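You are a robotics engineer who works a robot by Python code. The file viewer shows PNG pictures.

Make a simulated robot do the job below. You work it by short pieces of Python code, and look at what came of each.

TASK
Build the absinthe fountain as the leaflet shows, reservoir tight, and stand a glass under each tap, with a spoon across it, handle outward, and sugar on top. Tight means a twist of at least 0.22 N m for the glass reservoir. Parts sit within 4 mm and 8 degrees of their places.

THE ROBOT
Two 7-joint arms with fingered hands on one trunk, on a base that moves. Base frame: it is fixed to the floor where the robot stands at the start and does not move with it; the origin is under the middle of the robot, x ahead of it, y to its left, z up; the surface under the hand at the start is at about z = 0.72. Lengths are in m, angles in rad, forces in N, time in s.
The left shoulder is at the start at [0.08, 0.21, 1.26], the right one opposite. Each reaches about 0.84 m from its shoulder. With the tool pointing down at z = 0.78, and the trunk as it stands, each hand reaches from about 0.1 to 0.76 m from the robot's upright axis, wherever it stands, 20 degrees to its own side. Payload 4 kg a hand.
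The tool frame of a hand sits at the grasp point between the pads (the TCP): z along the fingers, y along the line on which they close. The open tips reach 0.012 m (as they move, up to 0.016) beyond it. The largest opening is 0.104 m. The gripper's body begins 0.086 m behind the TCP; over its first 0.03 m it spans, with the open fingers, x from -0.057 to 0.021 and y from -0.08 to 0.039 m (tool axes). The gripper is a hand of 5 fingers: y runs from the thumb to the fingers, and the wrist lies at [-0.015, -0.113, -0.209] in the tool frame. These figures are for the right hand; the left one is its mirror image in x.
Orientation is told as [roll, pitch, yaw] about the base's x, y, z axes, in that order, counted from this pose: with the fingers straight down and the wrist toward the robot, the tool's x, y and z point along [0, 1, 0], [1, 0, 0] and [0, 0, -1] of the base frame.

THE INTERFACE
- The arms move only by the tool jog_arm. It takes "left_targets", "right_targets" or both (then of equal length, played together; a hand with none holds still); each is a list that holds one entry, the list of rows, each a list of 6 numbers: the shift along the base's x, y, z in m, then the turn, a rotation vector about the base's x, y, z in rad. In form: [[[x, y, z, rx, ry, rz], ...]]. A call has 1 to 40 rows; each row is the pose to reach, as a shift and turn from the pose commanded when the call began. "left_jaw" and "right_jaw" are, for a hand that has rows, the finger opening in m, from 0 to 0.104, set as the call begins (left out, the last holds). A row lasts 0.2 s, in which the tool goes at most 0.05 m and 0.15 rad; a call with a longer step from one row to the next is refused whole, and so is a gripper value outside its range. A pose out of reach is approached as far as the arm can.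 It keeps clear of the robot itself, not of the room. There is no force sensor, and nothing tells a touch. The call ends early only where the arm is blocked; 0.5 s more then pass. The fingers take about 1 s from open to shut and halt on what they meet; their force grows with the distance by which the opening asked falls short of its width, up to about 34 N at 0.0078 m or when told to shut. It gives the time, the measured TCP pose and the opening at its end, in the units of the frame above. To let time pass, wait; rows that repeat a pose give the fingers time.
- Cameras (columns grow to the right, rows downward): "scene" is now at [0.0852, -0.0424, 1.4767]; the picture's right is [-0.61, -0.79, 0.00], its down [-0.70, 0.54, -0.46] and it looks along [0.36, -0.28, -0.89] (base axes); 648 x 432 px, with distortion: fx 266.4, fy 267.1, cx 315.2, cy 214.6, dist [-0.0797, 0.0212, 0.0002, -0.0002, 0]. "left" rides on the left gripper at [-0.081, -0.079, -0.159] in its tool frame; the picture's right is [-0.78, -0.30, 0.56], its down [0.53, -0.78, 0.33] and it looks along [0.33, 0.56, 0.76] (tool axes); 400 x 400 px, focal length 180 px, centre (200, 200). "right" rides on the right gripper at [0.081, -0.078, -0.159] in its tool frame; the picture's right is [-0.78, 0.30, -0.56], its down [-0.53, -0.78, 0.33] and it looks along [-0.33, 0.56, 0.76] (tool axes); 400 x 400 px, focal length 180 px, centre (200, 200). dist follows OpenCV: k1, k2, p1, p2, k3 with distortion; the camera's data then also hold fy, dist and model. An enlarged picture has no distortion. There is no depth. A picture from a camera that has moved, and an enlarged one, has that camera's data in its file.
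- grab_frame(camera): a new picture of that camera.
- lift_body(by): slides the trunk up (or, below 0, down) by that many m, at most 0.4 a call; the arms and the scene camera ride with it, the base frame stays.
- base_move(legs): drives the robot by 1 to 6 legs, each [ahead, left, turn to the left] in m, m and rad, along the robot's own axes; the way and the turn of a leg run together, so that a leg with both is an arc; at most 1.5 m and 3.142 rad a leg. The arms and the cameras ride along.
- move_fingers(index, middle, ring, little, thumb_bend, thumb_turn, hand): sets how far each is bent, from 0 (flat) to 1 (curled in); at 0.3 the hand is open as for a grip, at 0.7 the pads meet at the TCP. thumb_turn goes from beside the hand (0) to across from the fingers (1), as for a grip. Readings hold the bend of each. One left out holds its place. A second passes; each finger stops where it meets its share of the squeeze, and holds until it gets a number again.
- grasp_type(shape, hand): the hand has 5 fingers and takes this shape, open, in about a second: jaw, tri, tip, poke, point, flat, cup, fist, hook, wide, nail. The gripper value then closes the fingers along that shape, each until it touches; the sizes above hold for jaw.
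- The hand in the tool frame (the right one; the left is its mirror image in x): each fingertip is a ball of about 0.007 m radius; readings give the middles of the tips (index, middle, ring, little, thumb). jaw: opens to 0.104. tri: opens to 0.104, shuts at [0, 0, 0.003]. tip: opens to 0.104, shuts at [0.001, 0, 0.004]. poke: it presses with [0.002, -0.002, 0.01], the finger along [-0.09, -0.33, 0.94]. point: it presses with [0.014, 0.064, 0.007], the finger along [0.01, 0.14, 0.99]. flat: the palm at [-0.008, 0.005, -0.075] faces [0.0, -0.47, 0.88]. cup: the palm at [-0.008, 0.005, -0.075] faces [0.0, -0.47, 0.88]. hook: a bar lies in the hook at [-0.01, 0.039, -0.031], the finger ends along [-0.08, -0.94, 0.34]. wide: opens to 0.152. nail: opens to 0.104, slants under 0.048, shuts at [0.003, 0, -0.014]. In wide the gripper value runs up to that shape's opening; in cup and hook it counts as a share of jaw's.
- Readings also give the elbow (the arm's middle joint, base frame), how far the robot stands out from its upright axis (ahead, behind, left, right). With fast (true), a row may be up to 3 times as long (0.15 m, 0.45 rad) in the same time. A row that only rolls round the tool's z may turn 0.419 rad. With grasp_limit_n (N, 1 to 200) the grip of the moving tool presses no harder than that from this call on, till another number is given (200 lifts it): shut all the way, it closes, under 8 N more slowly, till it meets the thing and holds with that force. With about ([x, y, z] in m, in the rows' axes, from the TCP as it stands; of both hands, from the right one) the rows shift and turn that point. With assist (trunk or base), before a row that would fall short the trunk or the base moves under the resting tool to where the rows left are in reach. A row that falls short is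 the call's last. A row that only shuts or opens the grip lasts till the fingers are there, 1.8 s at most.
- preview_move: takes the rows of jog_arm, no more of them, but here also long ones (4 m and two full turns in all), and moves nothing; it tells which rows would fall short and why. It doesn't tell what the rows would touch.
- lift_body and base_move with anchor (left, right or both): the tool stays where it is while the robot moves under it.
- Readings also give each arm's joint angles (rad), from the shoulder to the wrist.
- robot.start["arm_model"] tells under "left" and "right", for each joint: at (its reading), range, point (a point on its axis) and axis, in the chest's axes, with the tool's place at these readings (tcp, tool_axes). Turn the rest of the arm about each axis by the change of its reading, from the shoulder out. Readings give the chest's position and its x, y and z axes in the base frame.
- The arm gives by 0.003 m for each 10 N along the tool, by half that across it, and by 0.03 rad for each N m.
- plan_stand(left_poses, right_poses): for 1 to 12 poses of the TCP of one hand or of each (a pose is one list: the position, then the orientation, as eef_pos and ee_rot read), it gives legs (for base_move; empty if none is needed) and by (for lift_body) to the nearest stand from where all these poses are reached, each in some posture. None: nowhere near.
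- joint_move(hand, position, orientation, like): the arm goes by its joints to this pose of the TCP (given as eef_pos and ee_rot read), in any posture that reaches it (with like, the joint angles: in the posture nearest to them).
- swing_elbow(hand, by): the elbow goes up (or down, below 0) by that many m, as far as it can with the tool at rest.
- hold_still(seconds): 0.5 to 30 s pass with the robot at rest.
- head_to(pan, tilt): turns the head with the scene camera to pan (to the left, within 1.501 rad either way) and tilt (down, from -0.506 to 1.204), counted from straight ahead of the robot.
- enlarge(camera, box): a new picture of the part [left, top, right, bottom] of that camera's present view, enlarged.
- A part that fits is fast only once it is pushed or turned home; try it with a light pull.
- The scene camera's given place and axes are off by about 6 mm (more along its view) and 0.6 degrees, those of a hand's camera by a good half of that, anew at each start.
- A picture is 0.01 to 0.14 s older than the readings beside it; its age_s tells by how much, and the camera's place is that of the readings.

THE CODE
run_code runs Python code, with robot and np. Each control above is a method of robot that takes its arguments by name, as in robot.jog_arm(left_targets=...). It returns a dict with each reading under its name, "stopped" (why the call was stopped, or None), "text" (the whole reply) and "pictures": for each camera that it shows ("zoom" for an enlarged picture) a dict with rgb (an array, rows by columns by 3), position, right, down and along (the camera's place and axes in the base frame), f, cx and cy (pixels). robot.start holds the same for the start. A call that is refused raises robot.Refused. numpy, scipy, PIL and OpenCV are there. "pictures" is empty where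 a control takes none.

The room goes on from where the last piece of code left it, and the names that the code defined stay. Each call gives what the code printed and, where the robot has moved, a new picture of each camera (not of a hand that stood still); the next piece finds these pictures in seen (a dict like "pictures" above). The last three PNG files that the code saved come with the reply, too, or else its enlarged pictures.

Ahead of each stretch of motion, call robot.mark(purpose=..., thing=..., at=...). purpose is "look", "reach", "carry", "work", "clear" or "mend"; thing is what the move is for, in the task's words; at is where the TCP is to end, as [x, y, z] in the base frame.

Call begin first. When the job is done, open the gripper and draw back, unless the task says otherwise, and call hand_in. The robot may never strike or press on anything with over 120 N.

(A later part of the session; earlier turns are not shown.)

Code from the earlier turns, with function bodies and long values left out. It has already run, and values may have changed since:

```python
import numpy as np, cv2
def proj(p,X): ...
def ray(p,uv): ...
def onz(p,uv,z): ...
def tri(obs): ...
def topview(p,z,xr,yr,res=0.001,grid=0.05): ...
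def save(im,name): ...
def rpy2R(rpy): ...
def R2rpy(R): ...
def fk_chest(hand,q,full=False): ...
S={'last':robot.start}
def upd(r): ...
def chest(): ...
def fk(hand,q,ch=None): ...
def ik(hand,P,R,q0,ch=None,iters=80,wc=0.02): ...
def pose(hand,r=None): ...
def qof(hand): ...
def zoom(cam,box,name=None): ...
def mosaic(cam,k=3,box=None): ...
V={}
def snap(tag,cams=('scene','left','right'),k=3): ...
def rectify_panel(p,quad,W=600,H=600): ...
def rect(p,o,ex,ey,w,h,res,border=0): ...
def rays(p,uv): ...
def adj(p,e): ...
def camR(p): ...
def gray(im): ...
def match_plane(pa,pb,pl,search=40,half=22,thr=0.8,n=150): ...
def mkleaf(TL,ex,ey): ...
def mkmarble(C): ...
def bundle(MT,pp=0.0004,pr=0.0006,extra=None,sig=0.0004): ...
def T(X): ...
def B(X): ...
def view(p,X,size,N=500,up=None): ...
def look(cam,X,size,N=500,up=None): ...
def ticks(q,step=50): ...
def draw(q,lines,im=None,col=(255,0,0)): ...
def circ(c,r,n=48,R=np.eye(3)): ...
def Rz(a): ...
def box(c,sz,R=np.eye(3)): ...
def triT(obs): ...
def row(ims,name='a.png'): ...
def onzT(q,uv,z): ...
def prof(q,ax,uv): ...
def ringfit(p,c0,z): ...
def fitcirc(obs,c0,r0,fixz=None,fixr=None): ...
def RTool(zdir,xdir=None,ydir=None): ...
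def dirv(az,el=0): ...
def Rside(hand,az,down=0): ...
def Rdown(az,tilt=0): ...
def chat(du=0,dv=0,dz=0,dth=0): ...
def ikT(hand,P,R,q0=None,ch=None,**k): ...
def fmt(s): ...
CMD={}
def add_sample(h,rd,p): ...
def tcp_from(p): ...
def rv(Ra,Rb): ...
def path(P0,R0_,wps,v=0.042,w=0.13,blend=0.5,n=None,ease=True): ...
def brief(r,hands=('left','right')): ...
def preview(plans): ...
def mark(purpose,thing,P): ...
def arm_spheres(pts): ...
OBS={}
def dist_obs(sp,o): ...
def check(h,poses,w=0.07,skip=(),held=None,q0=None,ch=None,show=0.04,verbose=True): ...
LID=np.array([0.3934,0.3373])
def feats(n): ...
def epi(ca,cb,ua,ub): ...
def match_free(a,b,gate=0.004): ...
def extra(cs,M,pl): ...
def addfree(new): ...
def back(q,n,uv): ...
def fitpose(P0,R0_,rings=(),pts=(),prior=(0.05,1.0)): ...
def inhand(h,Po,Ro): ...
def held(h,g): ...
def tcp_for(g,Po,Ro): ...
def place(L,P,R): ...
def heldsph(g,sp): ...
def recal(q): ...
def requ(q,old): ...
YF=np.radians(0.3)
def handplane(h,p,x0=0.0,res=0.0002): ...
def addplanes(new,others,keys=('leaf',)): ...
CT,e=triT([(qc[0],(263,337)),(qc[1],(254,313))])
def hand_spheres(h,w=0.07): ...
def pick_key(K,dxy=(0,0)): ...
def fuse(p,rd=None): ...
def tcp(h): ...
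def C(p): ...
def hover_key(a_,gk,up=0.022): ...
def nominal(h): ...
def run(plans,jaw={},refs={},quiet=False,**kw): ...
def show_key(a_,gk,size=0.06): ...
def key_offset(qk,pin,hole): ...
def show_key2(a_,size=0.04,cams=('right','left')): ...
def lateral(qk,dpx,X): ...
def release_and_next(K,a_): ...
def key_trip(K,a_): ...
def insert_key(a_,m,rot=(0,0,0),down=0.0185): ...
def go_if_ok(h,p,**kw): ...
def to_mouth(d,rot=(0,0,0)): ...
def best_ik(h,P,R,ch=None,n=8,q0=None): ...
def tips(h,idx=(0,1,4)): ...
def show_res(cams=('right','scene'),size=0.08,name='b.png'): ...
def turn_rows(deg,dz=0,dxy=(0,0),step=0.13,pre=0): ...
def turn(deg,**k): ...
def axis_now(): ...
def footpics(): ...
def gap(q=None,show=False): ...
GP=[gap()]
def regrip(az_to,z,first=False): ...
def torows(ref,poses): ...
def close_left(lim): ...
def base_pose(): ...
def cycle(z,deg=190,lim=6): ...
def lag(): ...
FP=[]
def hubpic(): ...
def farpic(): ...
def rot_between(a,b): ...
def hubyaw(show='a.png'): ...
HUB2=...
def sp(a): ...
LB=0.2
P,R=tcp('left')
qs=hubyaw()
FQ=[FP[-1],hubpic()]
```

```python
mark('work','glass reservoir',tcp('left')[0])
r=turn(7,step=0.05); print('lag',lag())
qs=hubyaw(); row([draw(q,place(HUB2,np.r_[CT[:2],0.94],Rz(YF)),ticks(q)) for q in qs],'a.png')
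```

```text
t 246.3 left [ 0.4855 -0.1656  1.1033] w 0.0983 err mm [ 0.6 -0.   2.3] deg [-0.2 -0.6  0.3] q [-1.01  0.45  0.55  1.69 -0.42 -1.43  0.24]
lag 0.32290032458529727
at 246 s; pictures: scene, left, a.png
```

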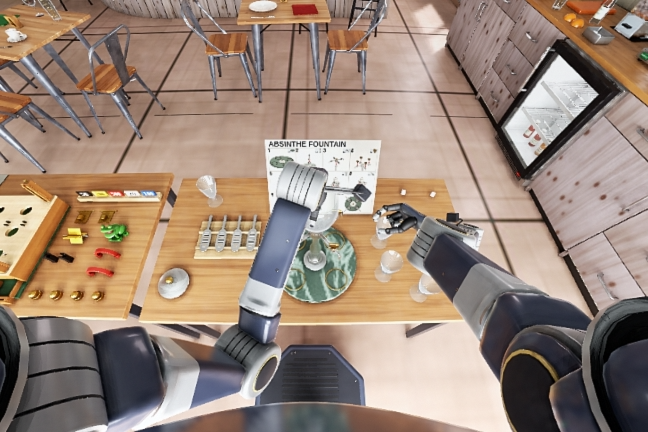

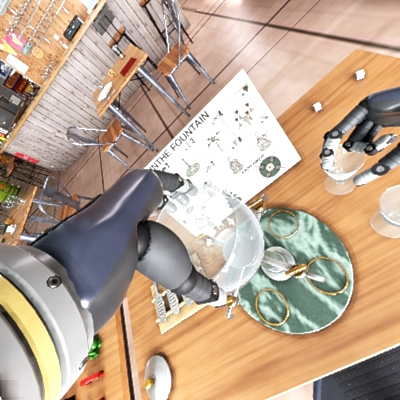

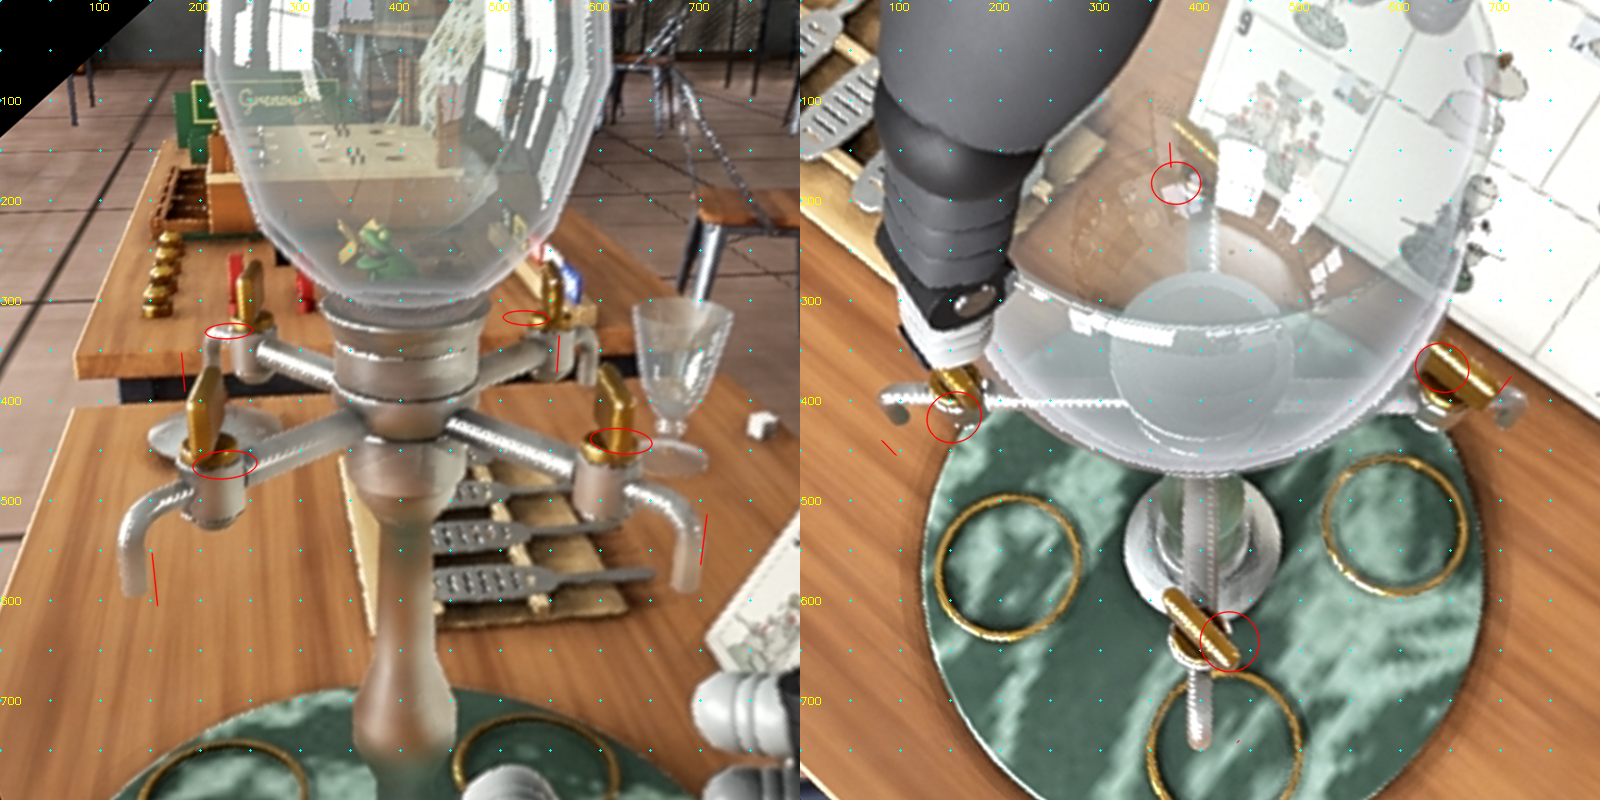

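```python
FQ=[FQ[-1],hubpic()]
r=turn(5,step=0.05); print('lag',lag()); FQ.append(hubpic())
qs=hubyaw(); row([draw(q,place(HUB2,np.r_[CT[:2],0.94],Rz(YF)),ticks(q)) for q in qs],'a.png'); row([ticks(q) for q in FQ],'b.png')
```

```text
t 247.3 left [ 0.4851 -0.1655  1.1031] w 0.0988 err mm [0.2 0.1 2.1] deg [ 0.1 -0.3 -0.4] q [-1.03  0.46  0.54  1.67 -0.48 -1.44  0.32]
lag -0.41652823296872904
at 247 s; pictures: scene, left, a.png, b.png
```

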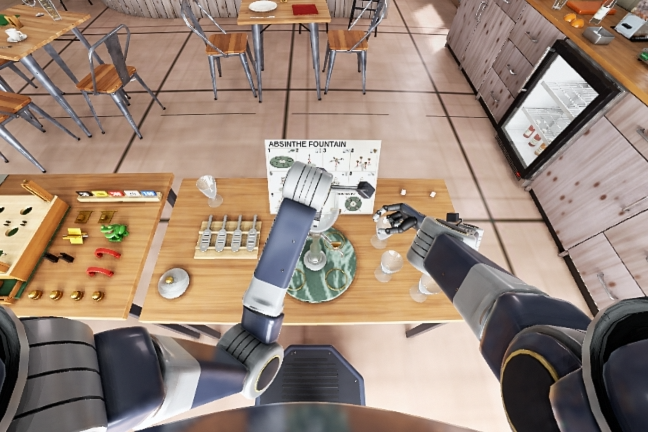

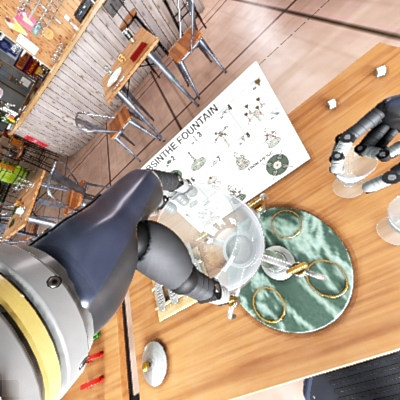

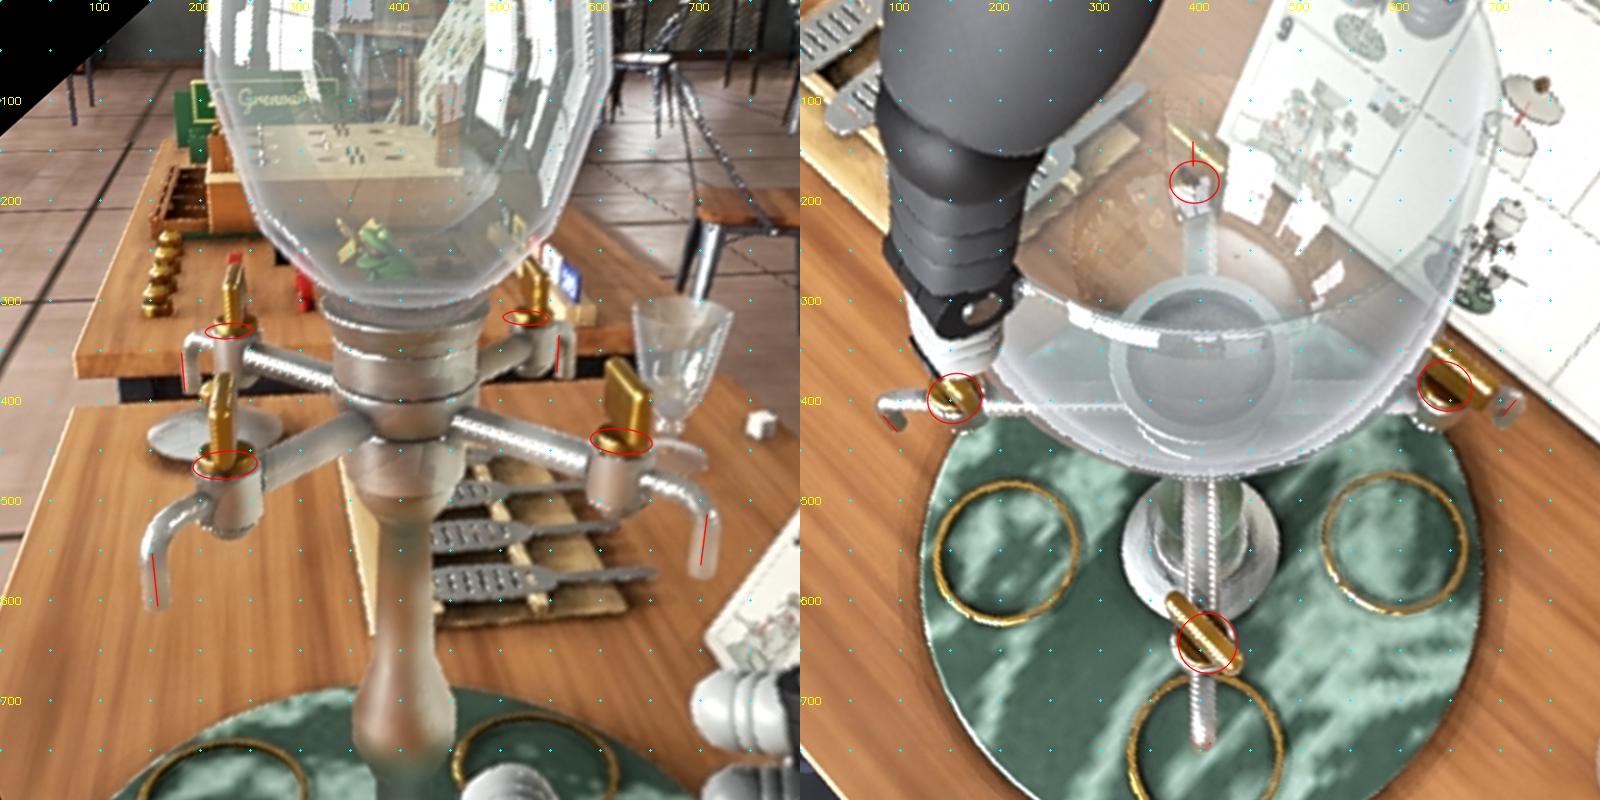

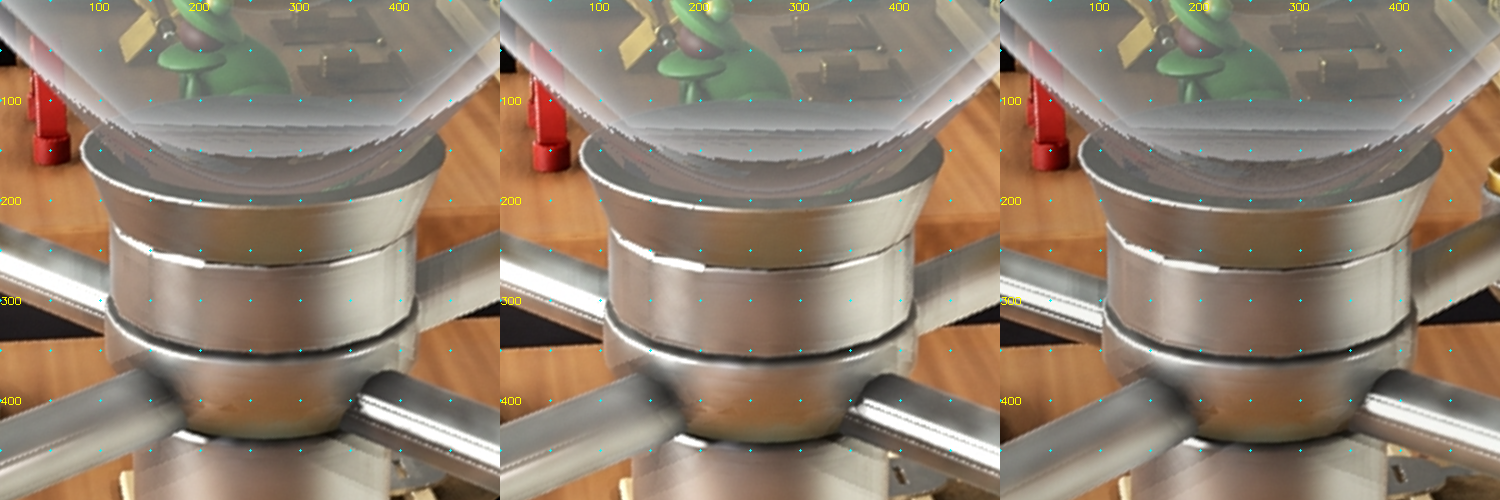

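```python
mark('clear','glass reservoir',np.r_[CT[:2],1.17])
Pk,Rk=CMD['left']; r=run({'left':[(Pk,Rk)]},refs={'left':(Pk,Rk)},jaw={'left':0.135},quiet=True)
OBS['res']=('cyl',CT,0.056,1.03,1.126); OBS['res2']=('cyl',CT,0.035,0.975,1.03)
g=C(zoom('scene',[150,262,200,305])); ql=view(g,np.r_[LID,0.74],0.14,500)
LIDM=[circ([0,0,0.0105],0.0551),circ([0,0,0.046],0.0111),circ([0,0,0.037],0.0111),np.array([0,0,0.053])]
row([draw(ql,place(LIDM,np.r_[LID,0.7195],np.eye(3)),ticks(ql))],'a.png')
P,R=tcp('left'); Rl=Rdown(-10)
pL=path(P,R,[(P+[0,0,0.07],None),([0.45,0.05,1.15],Rl),([0.40,0.31,0.90],Rl),(np.r_[LID,0.82]+[0.001,0.002,0],Rl)],blend=0.5); check('left',pL,w=0.135); preview({'left':pL})
```

```text
left 20 rows; ik err 0.000 max dq 0.20 marg 0.31 | end q=[ 0.6   0.47  0.87  0.72  0.34 -1.06 -1.75] ep=0.000 er=0.00 marg=0.68 elbow=[0.19 0.12 1.16] wrist=[0.29 0.37 1.03]
   near: ['res/hand 10mm r0 s16', 'lid/hand 38mm r19 s16']
20 rows: every row is in reach
left fingertips at the last pose, as now bent (base frame): [[0.558, 0.097, 0.827], [0.569, 0.111, 0.826], [0.578, 0.125, 0.83], [0.582, 0.14, 0.848], [0.439, 0.187, 0.828]]
at 249 s; pictures: scene, left, a.png
```

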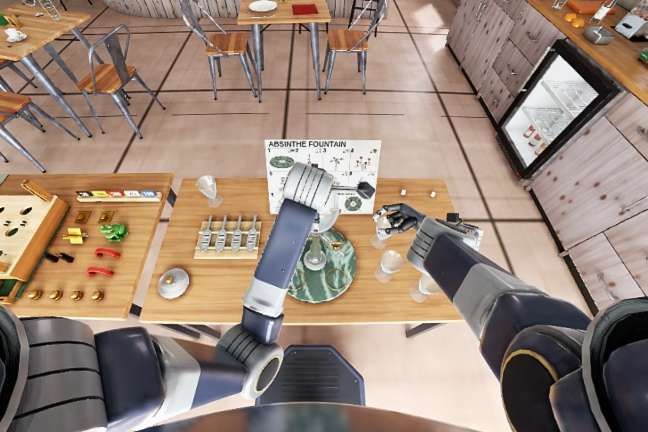

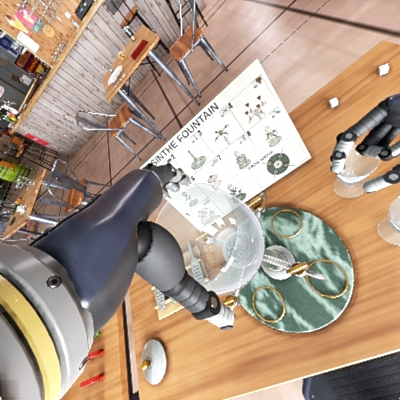

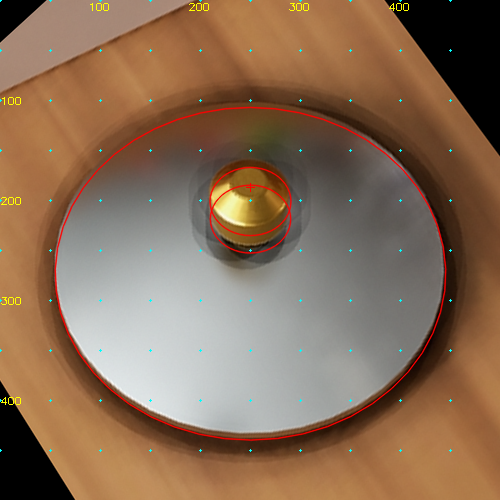

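```python
import inspect
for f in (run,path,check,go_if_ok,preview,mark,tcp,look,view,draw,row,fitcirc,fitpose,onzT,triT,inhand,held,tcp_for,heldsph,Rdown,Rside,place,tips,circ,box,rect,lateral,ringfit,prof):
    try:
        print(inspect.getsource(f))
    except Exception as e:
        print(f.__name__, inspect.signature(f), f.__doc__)
print(len(pL), fmt(*pL[0]) if True else '', fmt(*pL[-1]))
print(tcp('left'))
```

```text
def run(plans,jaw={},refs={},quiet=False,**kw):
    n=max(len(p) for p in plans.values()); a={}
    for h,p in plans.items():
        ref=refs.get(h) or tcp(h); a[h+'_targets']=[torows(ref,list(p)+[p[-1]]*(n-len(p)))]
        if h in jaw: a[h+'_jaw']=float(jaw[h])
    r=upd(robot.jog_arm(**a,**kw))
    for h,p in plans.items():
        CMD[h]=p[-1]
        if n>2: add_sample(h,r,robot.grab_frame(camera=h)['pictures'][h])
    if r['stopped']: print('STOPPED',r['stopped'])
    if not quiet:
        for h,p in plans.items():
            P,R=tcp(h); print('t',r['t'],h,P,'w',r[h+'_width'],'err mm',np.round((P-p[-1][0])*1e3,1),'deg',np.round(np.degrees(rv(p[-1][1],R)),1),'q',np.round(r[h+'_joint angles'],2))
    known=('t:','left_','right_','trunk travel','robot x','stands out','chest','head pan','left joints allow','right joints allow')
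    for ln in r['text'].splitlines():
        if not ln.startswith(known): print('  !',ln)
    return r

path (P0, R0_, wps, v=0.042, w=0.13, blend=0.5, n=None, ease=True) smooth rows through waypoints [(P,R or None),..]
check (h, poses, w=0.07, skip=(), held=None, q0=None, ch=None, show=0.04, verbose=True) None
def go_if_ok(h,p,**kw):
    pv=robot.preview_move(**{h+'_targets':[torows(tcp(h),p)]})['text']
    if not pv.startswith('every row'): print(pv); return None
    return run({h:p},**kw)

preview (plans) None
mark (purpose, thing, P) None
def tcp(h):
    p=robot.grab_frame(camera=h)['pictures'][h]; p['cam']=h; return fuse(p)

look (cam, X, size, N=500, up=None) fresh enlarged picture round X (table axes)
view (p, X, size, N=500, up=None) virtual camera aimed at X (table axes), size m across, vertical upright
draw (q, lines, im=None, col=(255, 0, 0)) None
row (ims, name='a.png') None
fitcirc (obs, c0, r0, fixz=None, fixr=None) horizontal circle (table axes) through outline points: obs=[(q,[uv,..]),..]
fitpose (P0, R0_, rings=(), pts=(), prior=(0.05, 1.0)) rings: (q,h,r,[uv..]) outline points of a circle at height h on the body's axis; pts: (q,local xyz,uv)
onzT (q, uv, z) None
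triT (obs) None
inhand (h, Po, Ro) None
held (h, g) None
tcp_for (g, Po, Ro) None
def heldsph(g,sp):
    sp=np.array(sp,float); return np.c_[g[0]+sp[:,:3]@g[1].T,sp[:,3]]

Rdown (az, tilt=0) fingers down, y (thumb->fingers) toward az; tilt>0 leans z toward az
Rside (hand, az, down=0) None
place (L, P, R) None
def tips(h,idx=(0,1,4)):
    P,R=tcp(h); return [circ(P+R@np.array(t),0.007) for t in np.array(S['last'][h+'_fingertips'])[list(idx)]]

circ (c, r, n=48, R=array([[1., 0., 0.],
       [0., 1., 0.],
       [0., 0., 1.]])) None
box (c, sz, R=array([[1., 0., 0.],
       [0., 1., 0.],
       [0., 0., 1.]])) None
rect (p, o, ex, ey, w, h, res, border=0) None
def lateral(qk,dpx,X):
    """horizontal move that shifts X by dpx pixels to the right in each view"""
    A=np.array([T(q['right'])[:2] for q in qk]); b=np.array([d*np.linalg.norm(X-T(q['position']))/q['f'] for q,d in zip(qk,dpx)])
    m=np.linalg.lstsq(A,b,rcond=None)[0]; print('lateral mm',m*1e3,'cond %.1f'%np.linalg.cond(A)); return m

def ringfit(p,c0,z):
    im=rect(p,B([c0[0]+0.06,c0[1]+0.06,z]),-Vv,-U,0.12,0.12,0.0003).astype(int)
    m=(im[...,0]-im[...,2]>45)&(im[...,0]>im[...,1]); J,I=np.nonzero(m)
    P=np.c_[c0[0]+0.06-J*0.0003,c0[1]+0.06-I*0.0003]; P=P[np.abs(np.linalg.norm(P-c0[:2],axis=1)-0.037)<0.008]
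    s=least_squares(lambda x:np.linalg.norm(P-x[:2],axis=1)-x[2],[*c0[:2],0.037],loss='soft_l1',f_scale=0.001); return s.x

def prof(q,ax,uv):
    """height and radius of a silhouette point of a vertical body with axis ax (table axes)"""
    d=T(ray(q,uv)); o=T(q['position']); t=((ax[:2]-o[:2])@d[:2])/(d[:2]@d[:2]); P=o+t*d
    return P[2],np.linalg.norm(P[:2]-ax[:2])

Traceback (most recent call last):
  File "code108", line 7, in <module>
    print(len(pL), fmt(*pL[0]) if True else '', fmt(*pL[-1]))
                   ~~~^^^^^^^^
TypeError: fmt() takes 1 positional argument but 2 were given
at 249 s; pictures: none, as the robot has not moved
```

```python
print(len(pL), pL[0][0], pL[-1][0], tcp('left')[0])
print(np.round([p[0] for p in pL],3))
print(preview({'left':pL}))
```

```text
20 [ 0.484  -0.1656  1.1111] [0.3944 0.3393 0.82  ] [ 0.484  -0.1656  1.101 ]
[[ 0.484 -0.166  1.111]
 [ 0.484 -0.164  1.14 ]
 [ 0.481 -0.148  1.163]
 [ 0.476 -0.114  1.166]
 [ 0.469 -0.073  1.162]
 [ 0.463 -0.033  1.158]
 [ 0.457  0.007  1.154]
 [ 0.451  0.045  1.144]
 [ 0.445  0.078  1.123]
 [ 0.439  0.107  1.095]
 [ 0.433  0.137  1.067]
 [ 0.428  0.166  1.039]
 [ 0.422  0.195  1.01 ]
 [ 0.416  0.225  0.982]
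 [ 0.411  0.254  0.954]
 [ 0.405  0.283  0.925]
 [ 0.4    0.308  0.894]
 [ 0.397  0.325  0.858]
 [ 0.395  0.336  0.829]
 [ 0.394  0.339  0.82 ]]
20 rows: every row is in reach
left fingertips at the last pose, as now bent (base frame): [[0.558, 0.097, 0.827], [0.569, 0.111, 0.826], [0.578, 0.125, 0.83], [0.582, 0.14, 0.848], [0.439, 0.187, 0.828]]
None
at 249 s; pictures: scene
```

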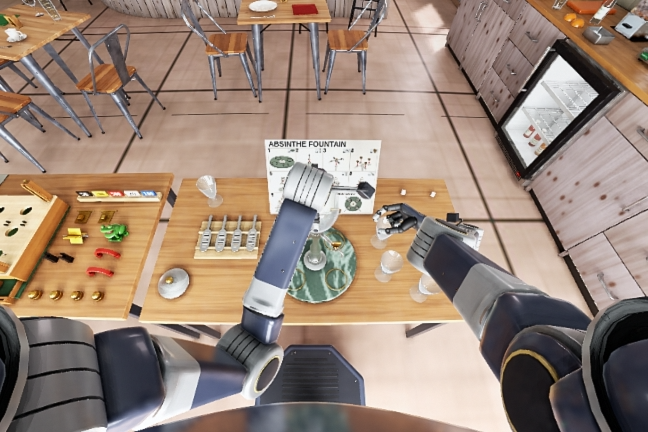

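```python
mark('reach','lid',np.array([0.3944,0.3393,0.7635]))
r=run({'left':pL})
r=upd(robot.grasp_type(shape='tri',hand='left')); brief(r)
```

```text
t 254.1 left [0.3956 0.3379 0.8204] w 0.1345 err mm [ 1.2 -1.4  0.4] deg [-0.2  0.2  0.2] q [ 0.52  0.51  1.05  0.73  0.24 -1.08 -1.78]
t 255.0 stopped: None
  left [0.3956 0.3385 0.8203] w 0.0987 tri q [0.525, 0.506, 1.049, 0.728, 0.236, -1.079, -1.785] elbow [0.21 0.11 1.16]
  right [ 0.5012 -0.3499  0.9717] w 0.0269 tri q [0.166, 0.815, 1.805, 0.55, -0.199, -1.681, -1.042] elbow [ 0.3  -0.38  1.23]
at 255 s; pictures: scene, left
```

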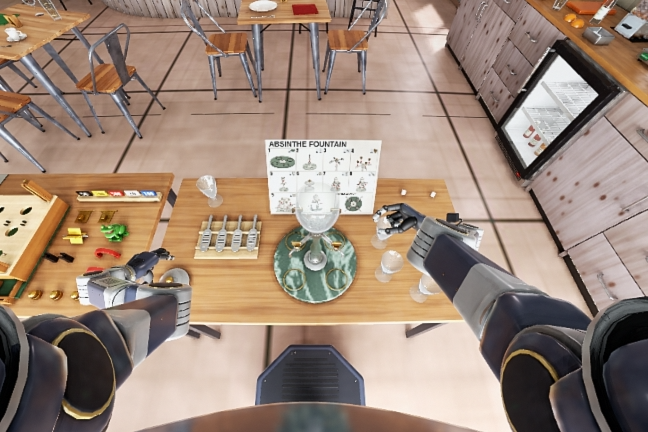

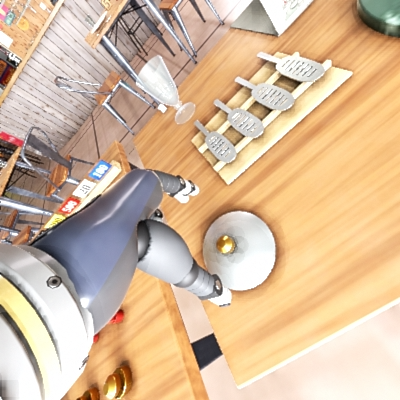

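```python
print(LID, type(LIDM), len(LIDM))
X=np.array([LID[0],LID[1],0.745])
qa=look('left',X,0.15,600); qb=look('scene',X,0.15,600)
L=place(LIDM,np.array([LID[0],LID[1],0.7195]),np.eye(3))
row([draw(qa,L),draw(qb,L)],'a.png')
row([qa['rgb'],qb['rgb']],'b.png')
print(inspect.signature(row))
```

```text
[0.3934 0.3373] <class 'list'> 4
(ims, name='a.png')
at 255 s; pictures: a.png, b.png
```

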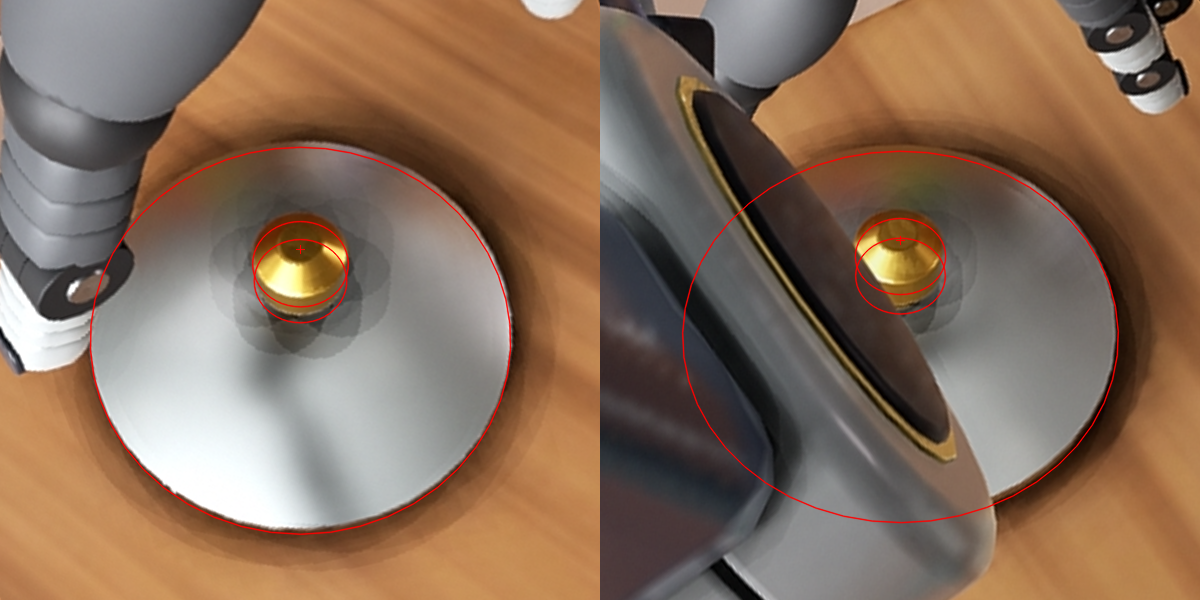

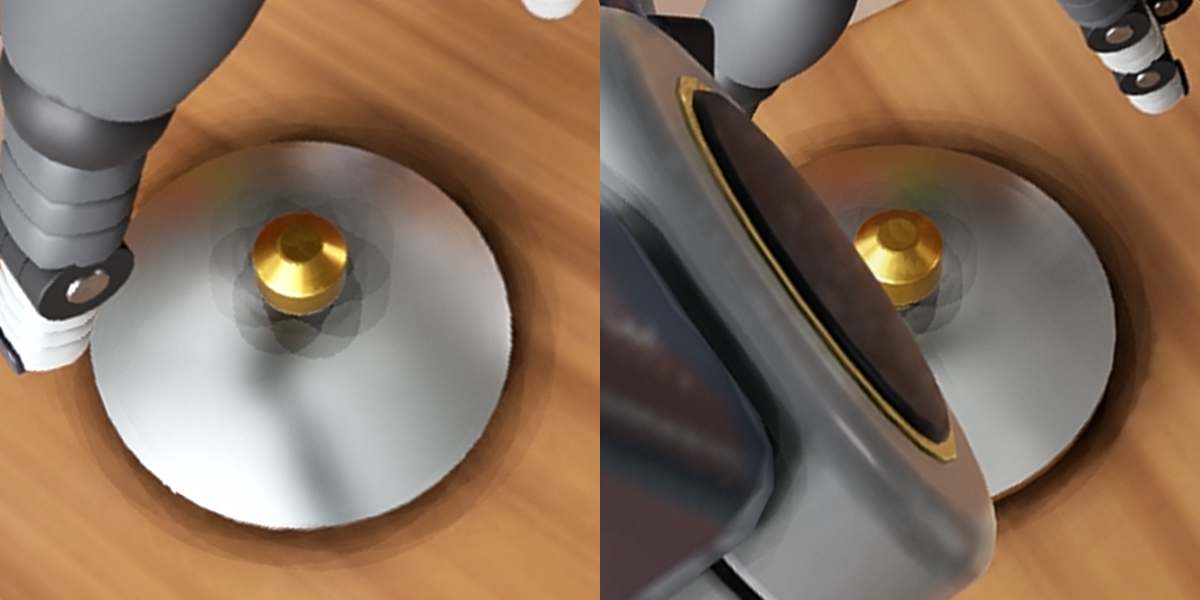

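```python
print(triT([(qa,(298,243)),(qb,(298,233))]))
for q,uv in ((qa,(298,243)),(qb,(298,233))):
    print(onzT(q,uv,0.7725))
print(fitcirc([(qa,[(300,141),(511,340),(300,528),(170,488),(450,200),(470,450),(140,210)]),(qb,[(300,144),(515,320),(440,200),(470,440),(400,495)])],np.array([0.394,0.338,0.731]),0.055))
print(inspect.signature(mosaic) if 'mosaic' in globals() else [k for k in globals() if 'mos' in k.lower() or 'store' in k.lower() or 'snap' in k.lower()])
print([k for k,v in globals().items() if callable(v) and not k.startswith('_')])
X=np.array([0.395,0.338,0.765])
qa2=look('left',X,0.05,500); qb2=look('scene',X,0.05,500)
row([ticks(qa2['rgb']) if False else qa2['rgb'],qb2['rgb']],'a.png')
```

```text
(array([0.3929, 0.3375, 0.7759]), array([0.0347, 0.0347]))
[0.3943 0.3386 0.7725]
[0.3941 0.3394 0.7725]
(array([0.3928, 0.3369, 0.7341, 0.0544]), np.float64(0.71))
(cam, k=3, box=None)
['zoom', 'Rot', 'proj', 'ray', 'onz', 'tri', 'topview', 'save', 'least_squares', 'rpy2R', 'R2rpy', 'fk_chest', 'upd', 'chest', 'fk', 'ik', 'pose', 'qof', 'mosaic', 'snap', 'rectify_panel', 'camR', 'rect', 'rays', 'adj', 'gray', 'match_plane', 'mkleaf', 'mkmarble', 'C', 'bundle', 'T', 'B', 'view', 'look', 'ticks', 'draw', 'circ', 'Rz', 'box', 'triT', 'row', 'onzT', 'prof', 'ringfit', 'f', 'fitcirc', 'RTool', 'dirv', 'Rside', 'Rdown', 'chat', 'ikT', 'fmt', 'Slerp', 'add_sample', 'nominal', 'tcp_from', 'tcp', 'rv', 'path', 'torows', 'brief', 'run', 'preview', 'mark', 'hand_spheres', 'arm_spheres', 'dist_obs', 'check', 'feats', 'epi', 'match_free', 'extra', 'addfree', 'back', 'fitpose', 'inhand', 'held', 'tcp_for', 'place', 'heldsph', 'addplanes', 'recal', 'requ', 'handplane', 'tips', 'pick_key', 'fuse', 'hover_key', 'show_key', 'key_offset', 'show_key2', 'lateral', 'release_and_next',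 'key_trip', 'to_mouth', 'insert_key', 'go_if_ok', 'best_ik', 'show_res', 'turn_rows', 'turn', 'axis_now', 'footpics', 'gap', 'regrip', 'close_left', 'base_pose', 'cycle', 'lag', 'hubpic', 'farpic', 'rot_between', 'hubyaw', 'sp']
at 255 s; pictures: a.png
```

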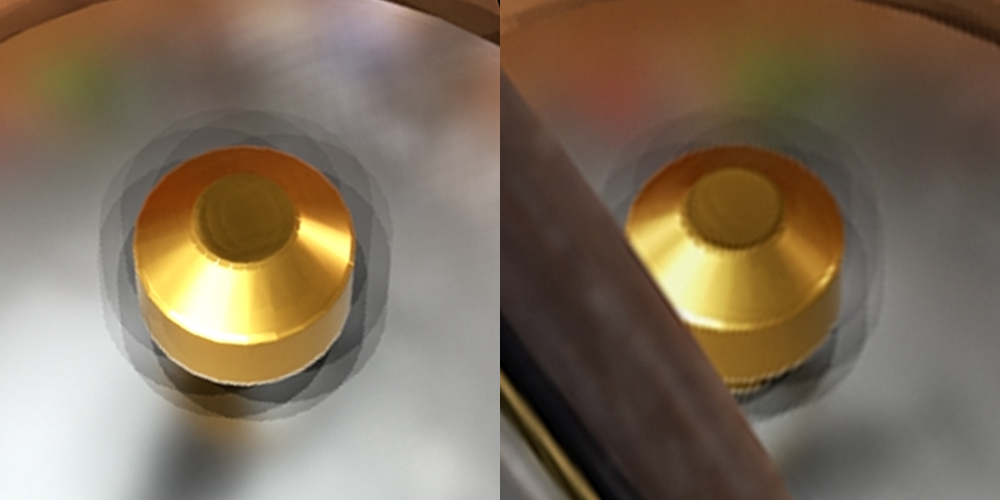

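```python
print(list(V.keys()))
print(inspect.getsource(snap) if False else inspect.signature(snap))
ims=[];qq={}
for n in V:
    try:
        p=C(n); 
        uv=proj(p,B(X))
        q=view(p,np.array([0.394,0.338,0.755]),0.13,400)
        if q['rgb'].mean()>20: ims.append(q['rgb']); qq[n]=q; print(n,T(p['position']))
    except Exception as e: print(n,e)
row(ims[:4],'a.png')
if len(ims)>4: row(ims[4:8],'b.png')
```

```text
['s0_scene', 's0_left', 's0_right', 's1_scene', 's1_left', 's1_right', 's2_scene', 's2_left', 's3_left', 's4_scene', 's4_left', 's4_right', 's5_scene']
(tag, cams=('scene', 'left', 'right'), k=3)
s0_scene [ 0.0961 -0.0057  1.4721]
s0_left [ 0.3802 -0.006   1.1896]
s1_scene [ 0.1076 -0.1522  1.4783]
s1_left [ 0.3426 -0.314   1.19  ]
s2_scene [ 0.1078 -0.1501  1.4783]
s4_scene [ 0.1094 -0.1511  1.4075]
at 255 s; pictures: a.png, b.png
```

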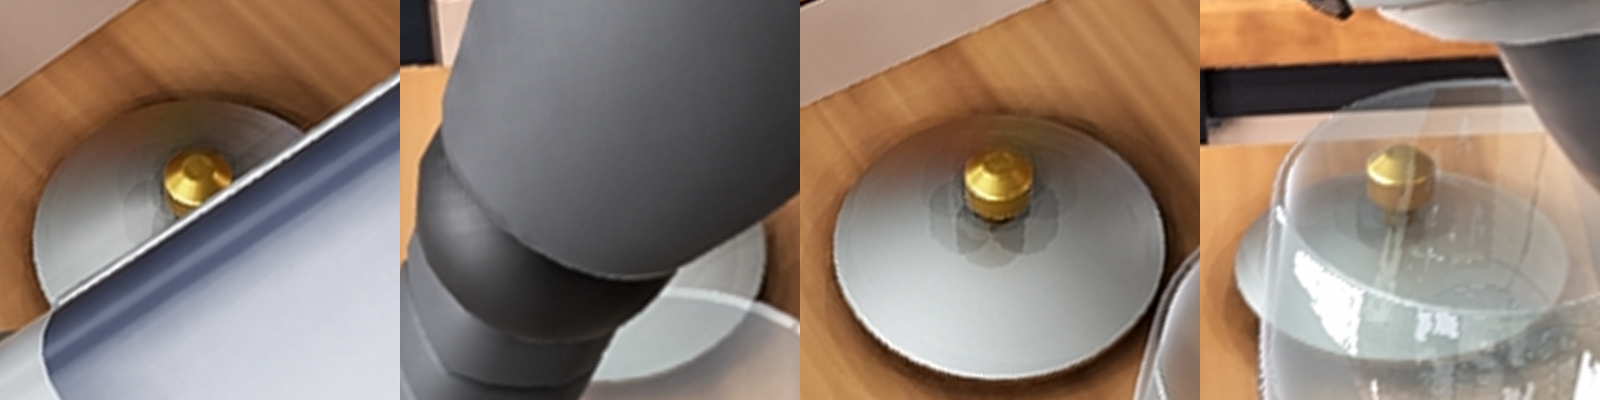

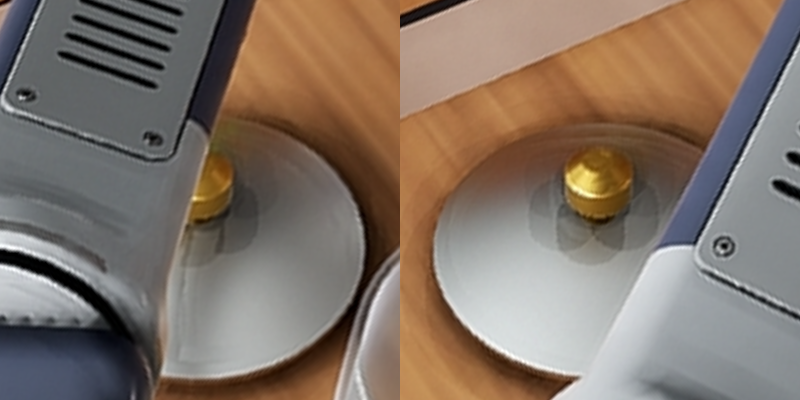

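```python
obs=[(qa2,(246,218)),(qb2,(734-500,208)),(qq['s1_left'],(202,153)),(qq['s1_scene'],(198,161)),(qq['s0_scene'],(199,164)),(qq['s4_scene'],(199,158))]
Pk,res=triT(obs); print(Pk,res)
print(fitcirc([(qa2,[(135,245),(355,245),(246,146),(246,343),(170,315),(320,318),(170,172),(325,175)])],np.array([Pk[0],Pk[1],0.7655]),0.011,fixr=None,fixz=0.7665))
for uv in [(246,343),(246,385)]:
    # height of the near edge on r=0.011
    for z in np.arange(0.755,0.772,0.001):
        P=onzT(qa2,uv,z); 
        if abs(np.linalg.norm(P[:2]-Pk[:2])-0.011)<0.0004: print(uv,z,P)
snap('s6',cams=('scene','left','right'),k=3)
print(list(V.keys()))
```

```text
[0.3944 0.339  0.7732] [1.0573 0.8832 0.7379 0.6269 0.9161 0.741 ]
(array([0.3948, 0.3384, 0.7665, 0.011 ]), np.float64(0.07))
(246, 343) 0.766 [0.3862 0.3318 0.766 ]
(246, 343) 0.767 [0.3859 0.3315 0.767 ]
(246, 385) 0.756 [0.3862 0.3318 0.756 ]
(246, 385) 0.757 [0.3858 0.3316 0.757 ]
['s0_scene', 's0_left', 's0_right', 's1_scene', 's1_left', 's1_right', 's2_scene', 's2_left', 's3_left', 's4_scene', 's4_left', 's4_right', 's5_scene', 's6_scene', 's6_left', 's6_right']
at 255 s; pictures: 1305_zoom.png, 1306_zoom.png, 1307_zoom.png
```

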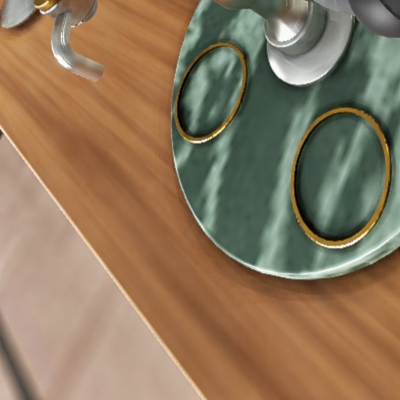

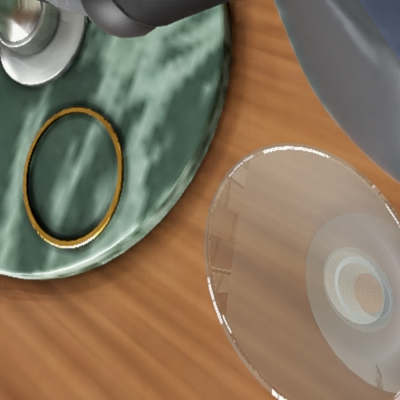

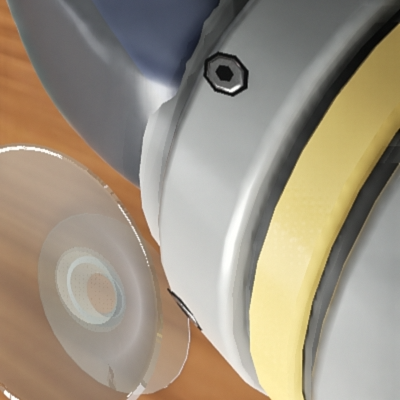

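```python
LID=np.array([0.3946,0.3387])
print(np.array(S['last']['left_fingertips']))
print(np.array(S['last']['right_fingertips']))
P,R=tcp('left'); print(P, np.degrees(rv(Rdown(-10),R)))
print(OBS.keys())
print(OBS['lid'],OBS['res'],OBS['res2'],OBS['g1'],OBS['spoons'],OBS['rack'],OBS['leaflet'])
```

```text
[[-0.0095  0.0585  0.0025]
 [ 0.0094  0.0597  0.0042]
 [ 0.0248 -0.0066 -0.0518]
 [ 0.0369 -0.0084 -0.0562]
 [ 0.0004 -0.0584  0.0026]]
[[ 0.0099  0.0201  0.0037]
 [-0.0088  0.0213  0.0039]
 [-0.025  -0.0071 -0.055 ]
 [-0.0362 -0.0088 -0.0619]
 [-0.0007 -0.0222  0.0019]]
[0.3954 0.3379 0.8203] [-0.1811  0.1871  0.2147]
dict_keys(['table', 'table2', 'leaflet', 'marble', 'dome', 'peg', 'lid', 'g1', 'g2', 'g3', 'g4', 'spoons', 'column', 'hub', 'arm45', 'spout45', 'arm135', 'spout135', 'arm225', 'spout225', 'arm315', 'spout315', 'key45', 'key135', 'key315', 'key225', 'rack', 'res', 'res2'])
('cyl', array([0.3934, 0.3373]), 0.055, 0.72, 0.774) ('cyl', array([ 0.4846, -0.1655,  0.9386]), 0.056, 1.03, 1.126) ('cyl', array([ 0.4846, -0.1655,  0.9386]), 0.035, 0.975, 1.03) ('cyl', array([ 0.434, -0.415]), 0.037, 0.72, 0.847) ('box', array([0.585, 0.17 , 0.735]), (0.19, 0.245, 0.03), array([[1., 0., 0.],
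       [0., 1., 0.],
       [0., 0., 1.]])) ('box', array([ 0.436, -0.685,  0.729]), (0.212, 0.036, 0.018), array([[1., 0., 0.],
       [0., 1., 0.],
       [0., 0., 1.]])) ('box', array([ 0.7625, -0.1916,  0.8515]), (0.42, 0.3, 0.01), array([[-0.0017, -0.4938,  0.8696],
       [-1.    ,  0.0037,  0.0002],
       [-0.0033, -0.8696, -0.4938]]))
at 255 s; pictures: none, as the robot has not moved
```

```python
P,R=tcp('left')
Rl=Rdown(-10)
Pg=np.array([LID[0],LID[1],0.7645])
p=path(P,R,[(Pg+[0,0,0.02],Rl),(Pg,Rl)],v=0.02)
print(len(p))
r=run({'left':p},jaw={'left':0.045})
X=np.array([LID[0],LID[1],0.762])
qa=look('left',X,0.09,600); 
L=place(LIDM,np.array([LID[0],LID[1],0.7202]),np.eye(3))+tips('left')
row([draw(qa,L),qa['rgb']],'a.png')
print(np.array(S['last']['left_fingertips']))
```

```text
5
t 256.5 left [0.3943 0.3395 0.7627] w 0.0408 err mm [-0.3  0.8 -1.8] deg [-0.   0.  -0.2] q [ 0.83  0.61  0.99  0.26  0.17 -0.83 -1.98]
[[-0.0088  0.0255  0.0047]
 [ 0.0095  0.0268  0.003 ]
 [ 0.0248 -0.0067 -0.0565]
 [ 0.0363 -0.0076 -0.0629]
 [ 0.0009 -0.0277  0.0031]]
at 256 s; pictures: scene, left, a.png
```

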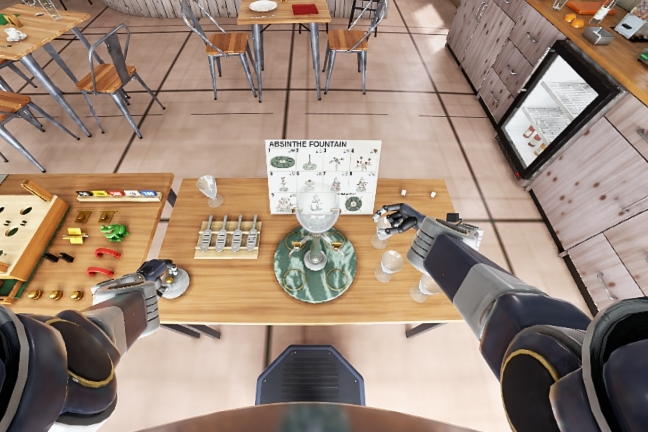

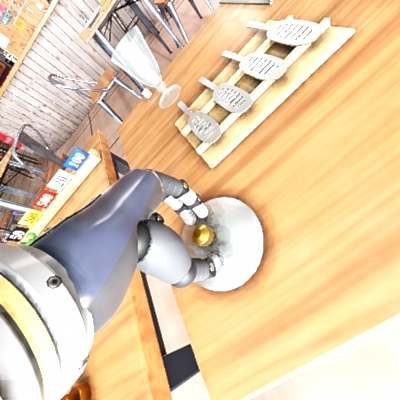

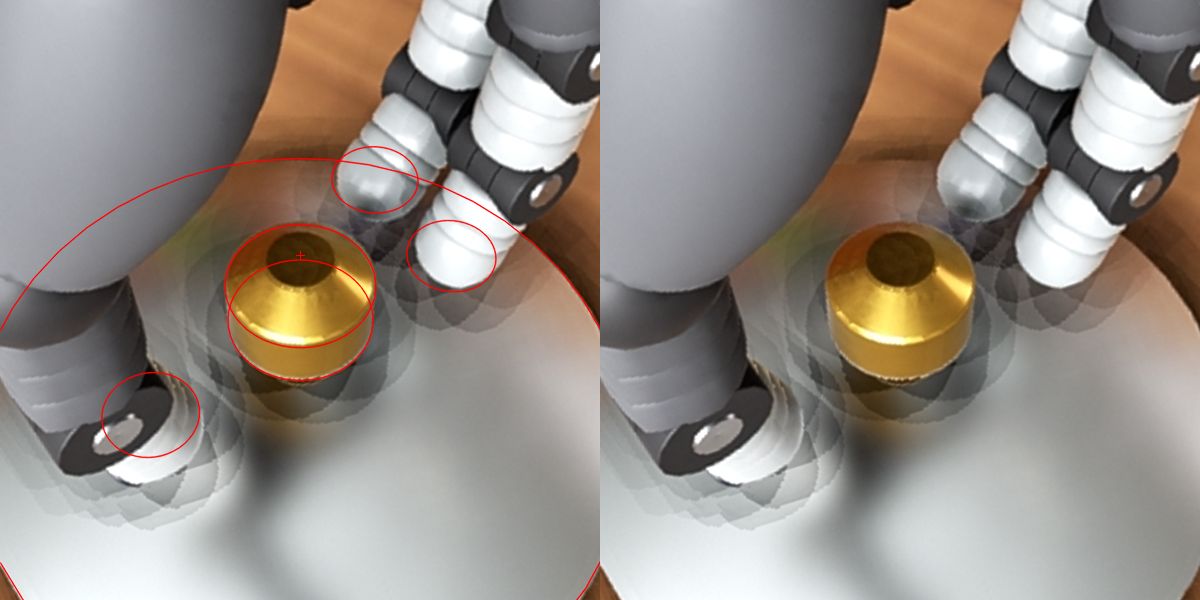

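```python
r=run({'left':[CMD['left']]},jaw={'left':0.0},refs={'left':CMD['left']},grasp_limit_n=14)
qa=look('left',X,0.14,600); 
L=place(LIDM,np.array([LID[0],LID[1],0.7202]),np.eye(3))+tips('left')
row([draw(qa,L),qa['rgb']],'a.png')
print(np.array(S['last']['left_fingertips']))
gL=inhand('left',np.array([LID[0],LID[1],0.7202]),np.eye(3)); print(gL)
# plan the carry
Rp=Rdown(-40)
Ro=Rp@gL[1]
print(Ro)
```

```text
t 258.6 left [0.3942 0.3392 0.7625] w 0.0158 err mm [-0.4  0.5 -2. ] deg [-0.   0.  -0.1] q [ 0.83  0.6   0.99  0.26  0.17 -0.83 -1.98]
[[-0.0093  0.0145  0.0044]
 [ 0.0081  0.0119  0.0041]
 [ 0.0243 -0.007  -0.0609]
 [ 0.0364 -0.0081 -0.0671]
 [-0.001  -0.0157  0.0015]]
(array([-0.0004,  0.0005,  0.0423]), array([[ 0.1758,  0.9844, -0.0005],
       [ 0.9844, -0.1758, -0.0003],
       [-0.0004, -0.0004, -1.    ]]))
[[ 0.8671  0.4981 -0.0005]
 [-0.4981  0.8671 -0.0002]
 [ 0.0004  0.0004  1.    ]]
at 259 s; pictures: scene, left, a.png
```

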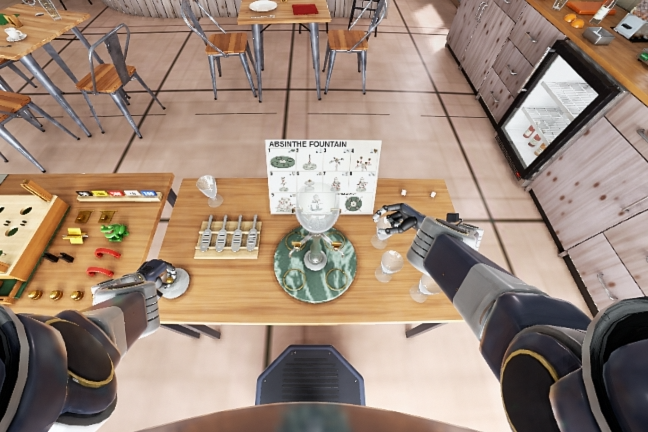

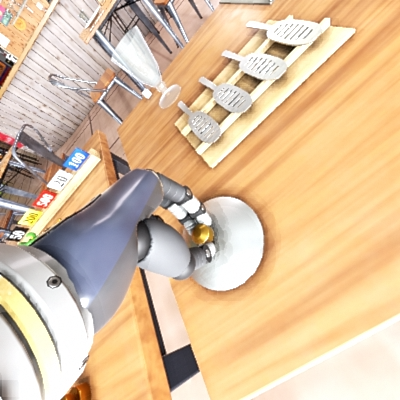

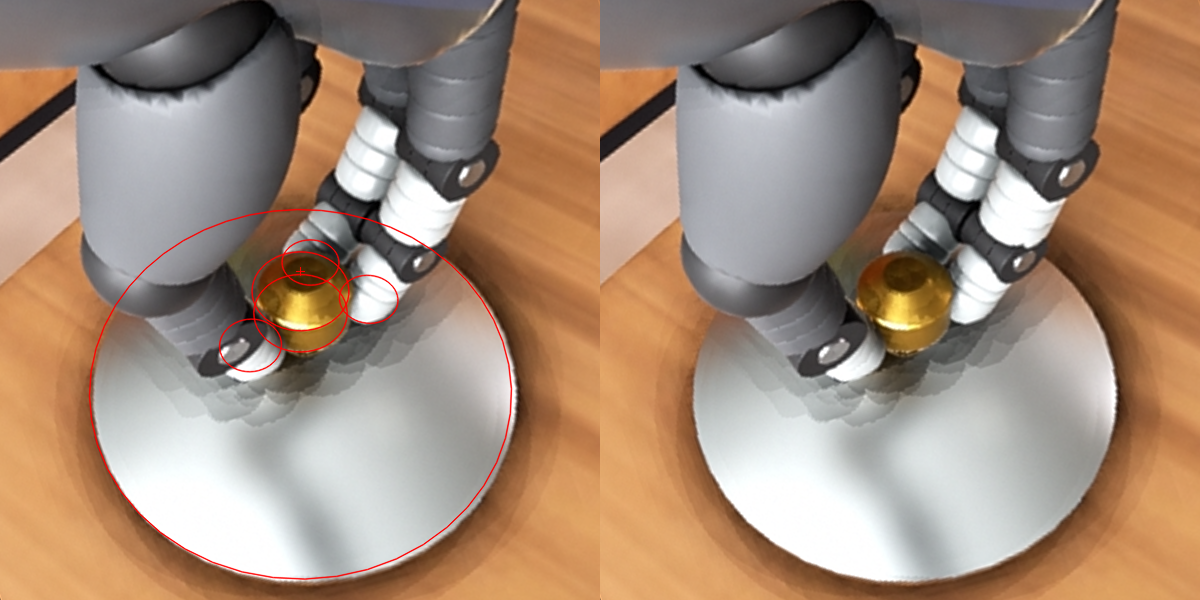

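```python
OBS.pop('lid',None)
P,R=tcp('left')
Rp=Rdown(-35)
Ph=np.array([0.4846,-0.1655,1.1255+0.018+0.0423])
pC=path(P,R,[(P+[0,0,0.07],R),(np.array([0.44,0.09,1.16]),Rdown(-22)),(np.array([0.478,-0.12,1.205]),Rp),(Ph,Rp)],v=0.04)
sp_=[[0.045*np.cos(a),0.045*np.sin(a),0.01,0.011] for a in np.arange(0,6.28,0.5)]
print(len(pC)); print(np.round([x[0] for x in pC],3))
check('left',pC,w=0.02,held=heldsph(gL,sp_),skip=('table',))
preview({'left':pC})
```

```text
21
[[ 0.394  0.339  0.772]
 [ 0.394  0.339  0.802]
 [ 0.396  0.33   0.838]
 [ 0.4    0.31   0.871]
 [ 0.404  0.286  0.902]
 [ 0.408  0.262  0.933]
 [ 0.413  0.238  0.965]
 [ 0.417  0.215  0.996]
 [ 0.421  0.191  1.027]
 [ 0.426  0.167  1.059]
 [ 0.43   0.143  1.09 ]
 [ 0.435  0.119  1.122]
 [ 0.439  0.093  1.149]
 [ 0.445  0.06   1.166]
 [ 0.452  0.022  1.174]
 [ 0.459 -0.016  1.183]
 [ 0.466 -0.054  1.191]
 [ 0.473 -0.092  1.198]
 [ 0.479 -0.129  1.197]
 [ 0.483 -0.157  1.19 ]
 [ 0.485 -0.166  1.186]]
left 21 rows; ik err 0.000 max dq 0.24 marg 0.15 | end q=[-0.1   0.64 -0.44  1.75  0.29 -1.67  0.08] ep=0.000 er=0.00 marg=0.34 elbow=[0.25 0.05 1.18] wrist=[ 0.4  -0.09  1.4 ]
   near: ['res/held 17mm r20 s8']
21 rows: every row is in reach
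left fingertips at the last pose, as now bent (base frame): [[0.371, -0.368, 1.184], [0.385, -0.358, 1.184], [0.39, -0.333, 1.249], [0.399, -0.326, 1.255], [0.363, -0.338, 1.186]]
at 259 s; pictures: scene
```

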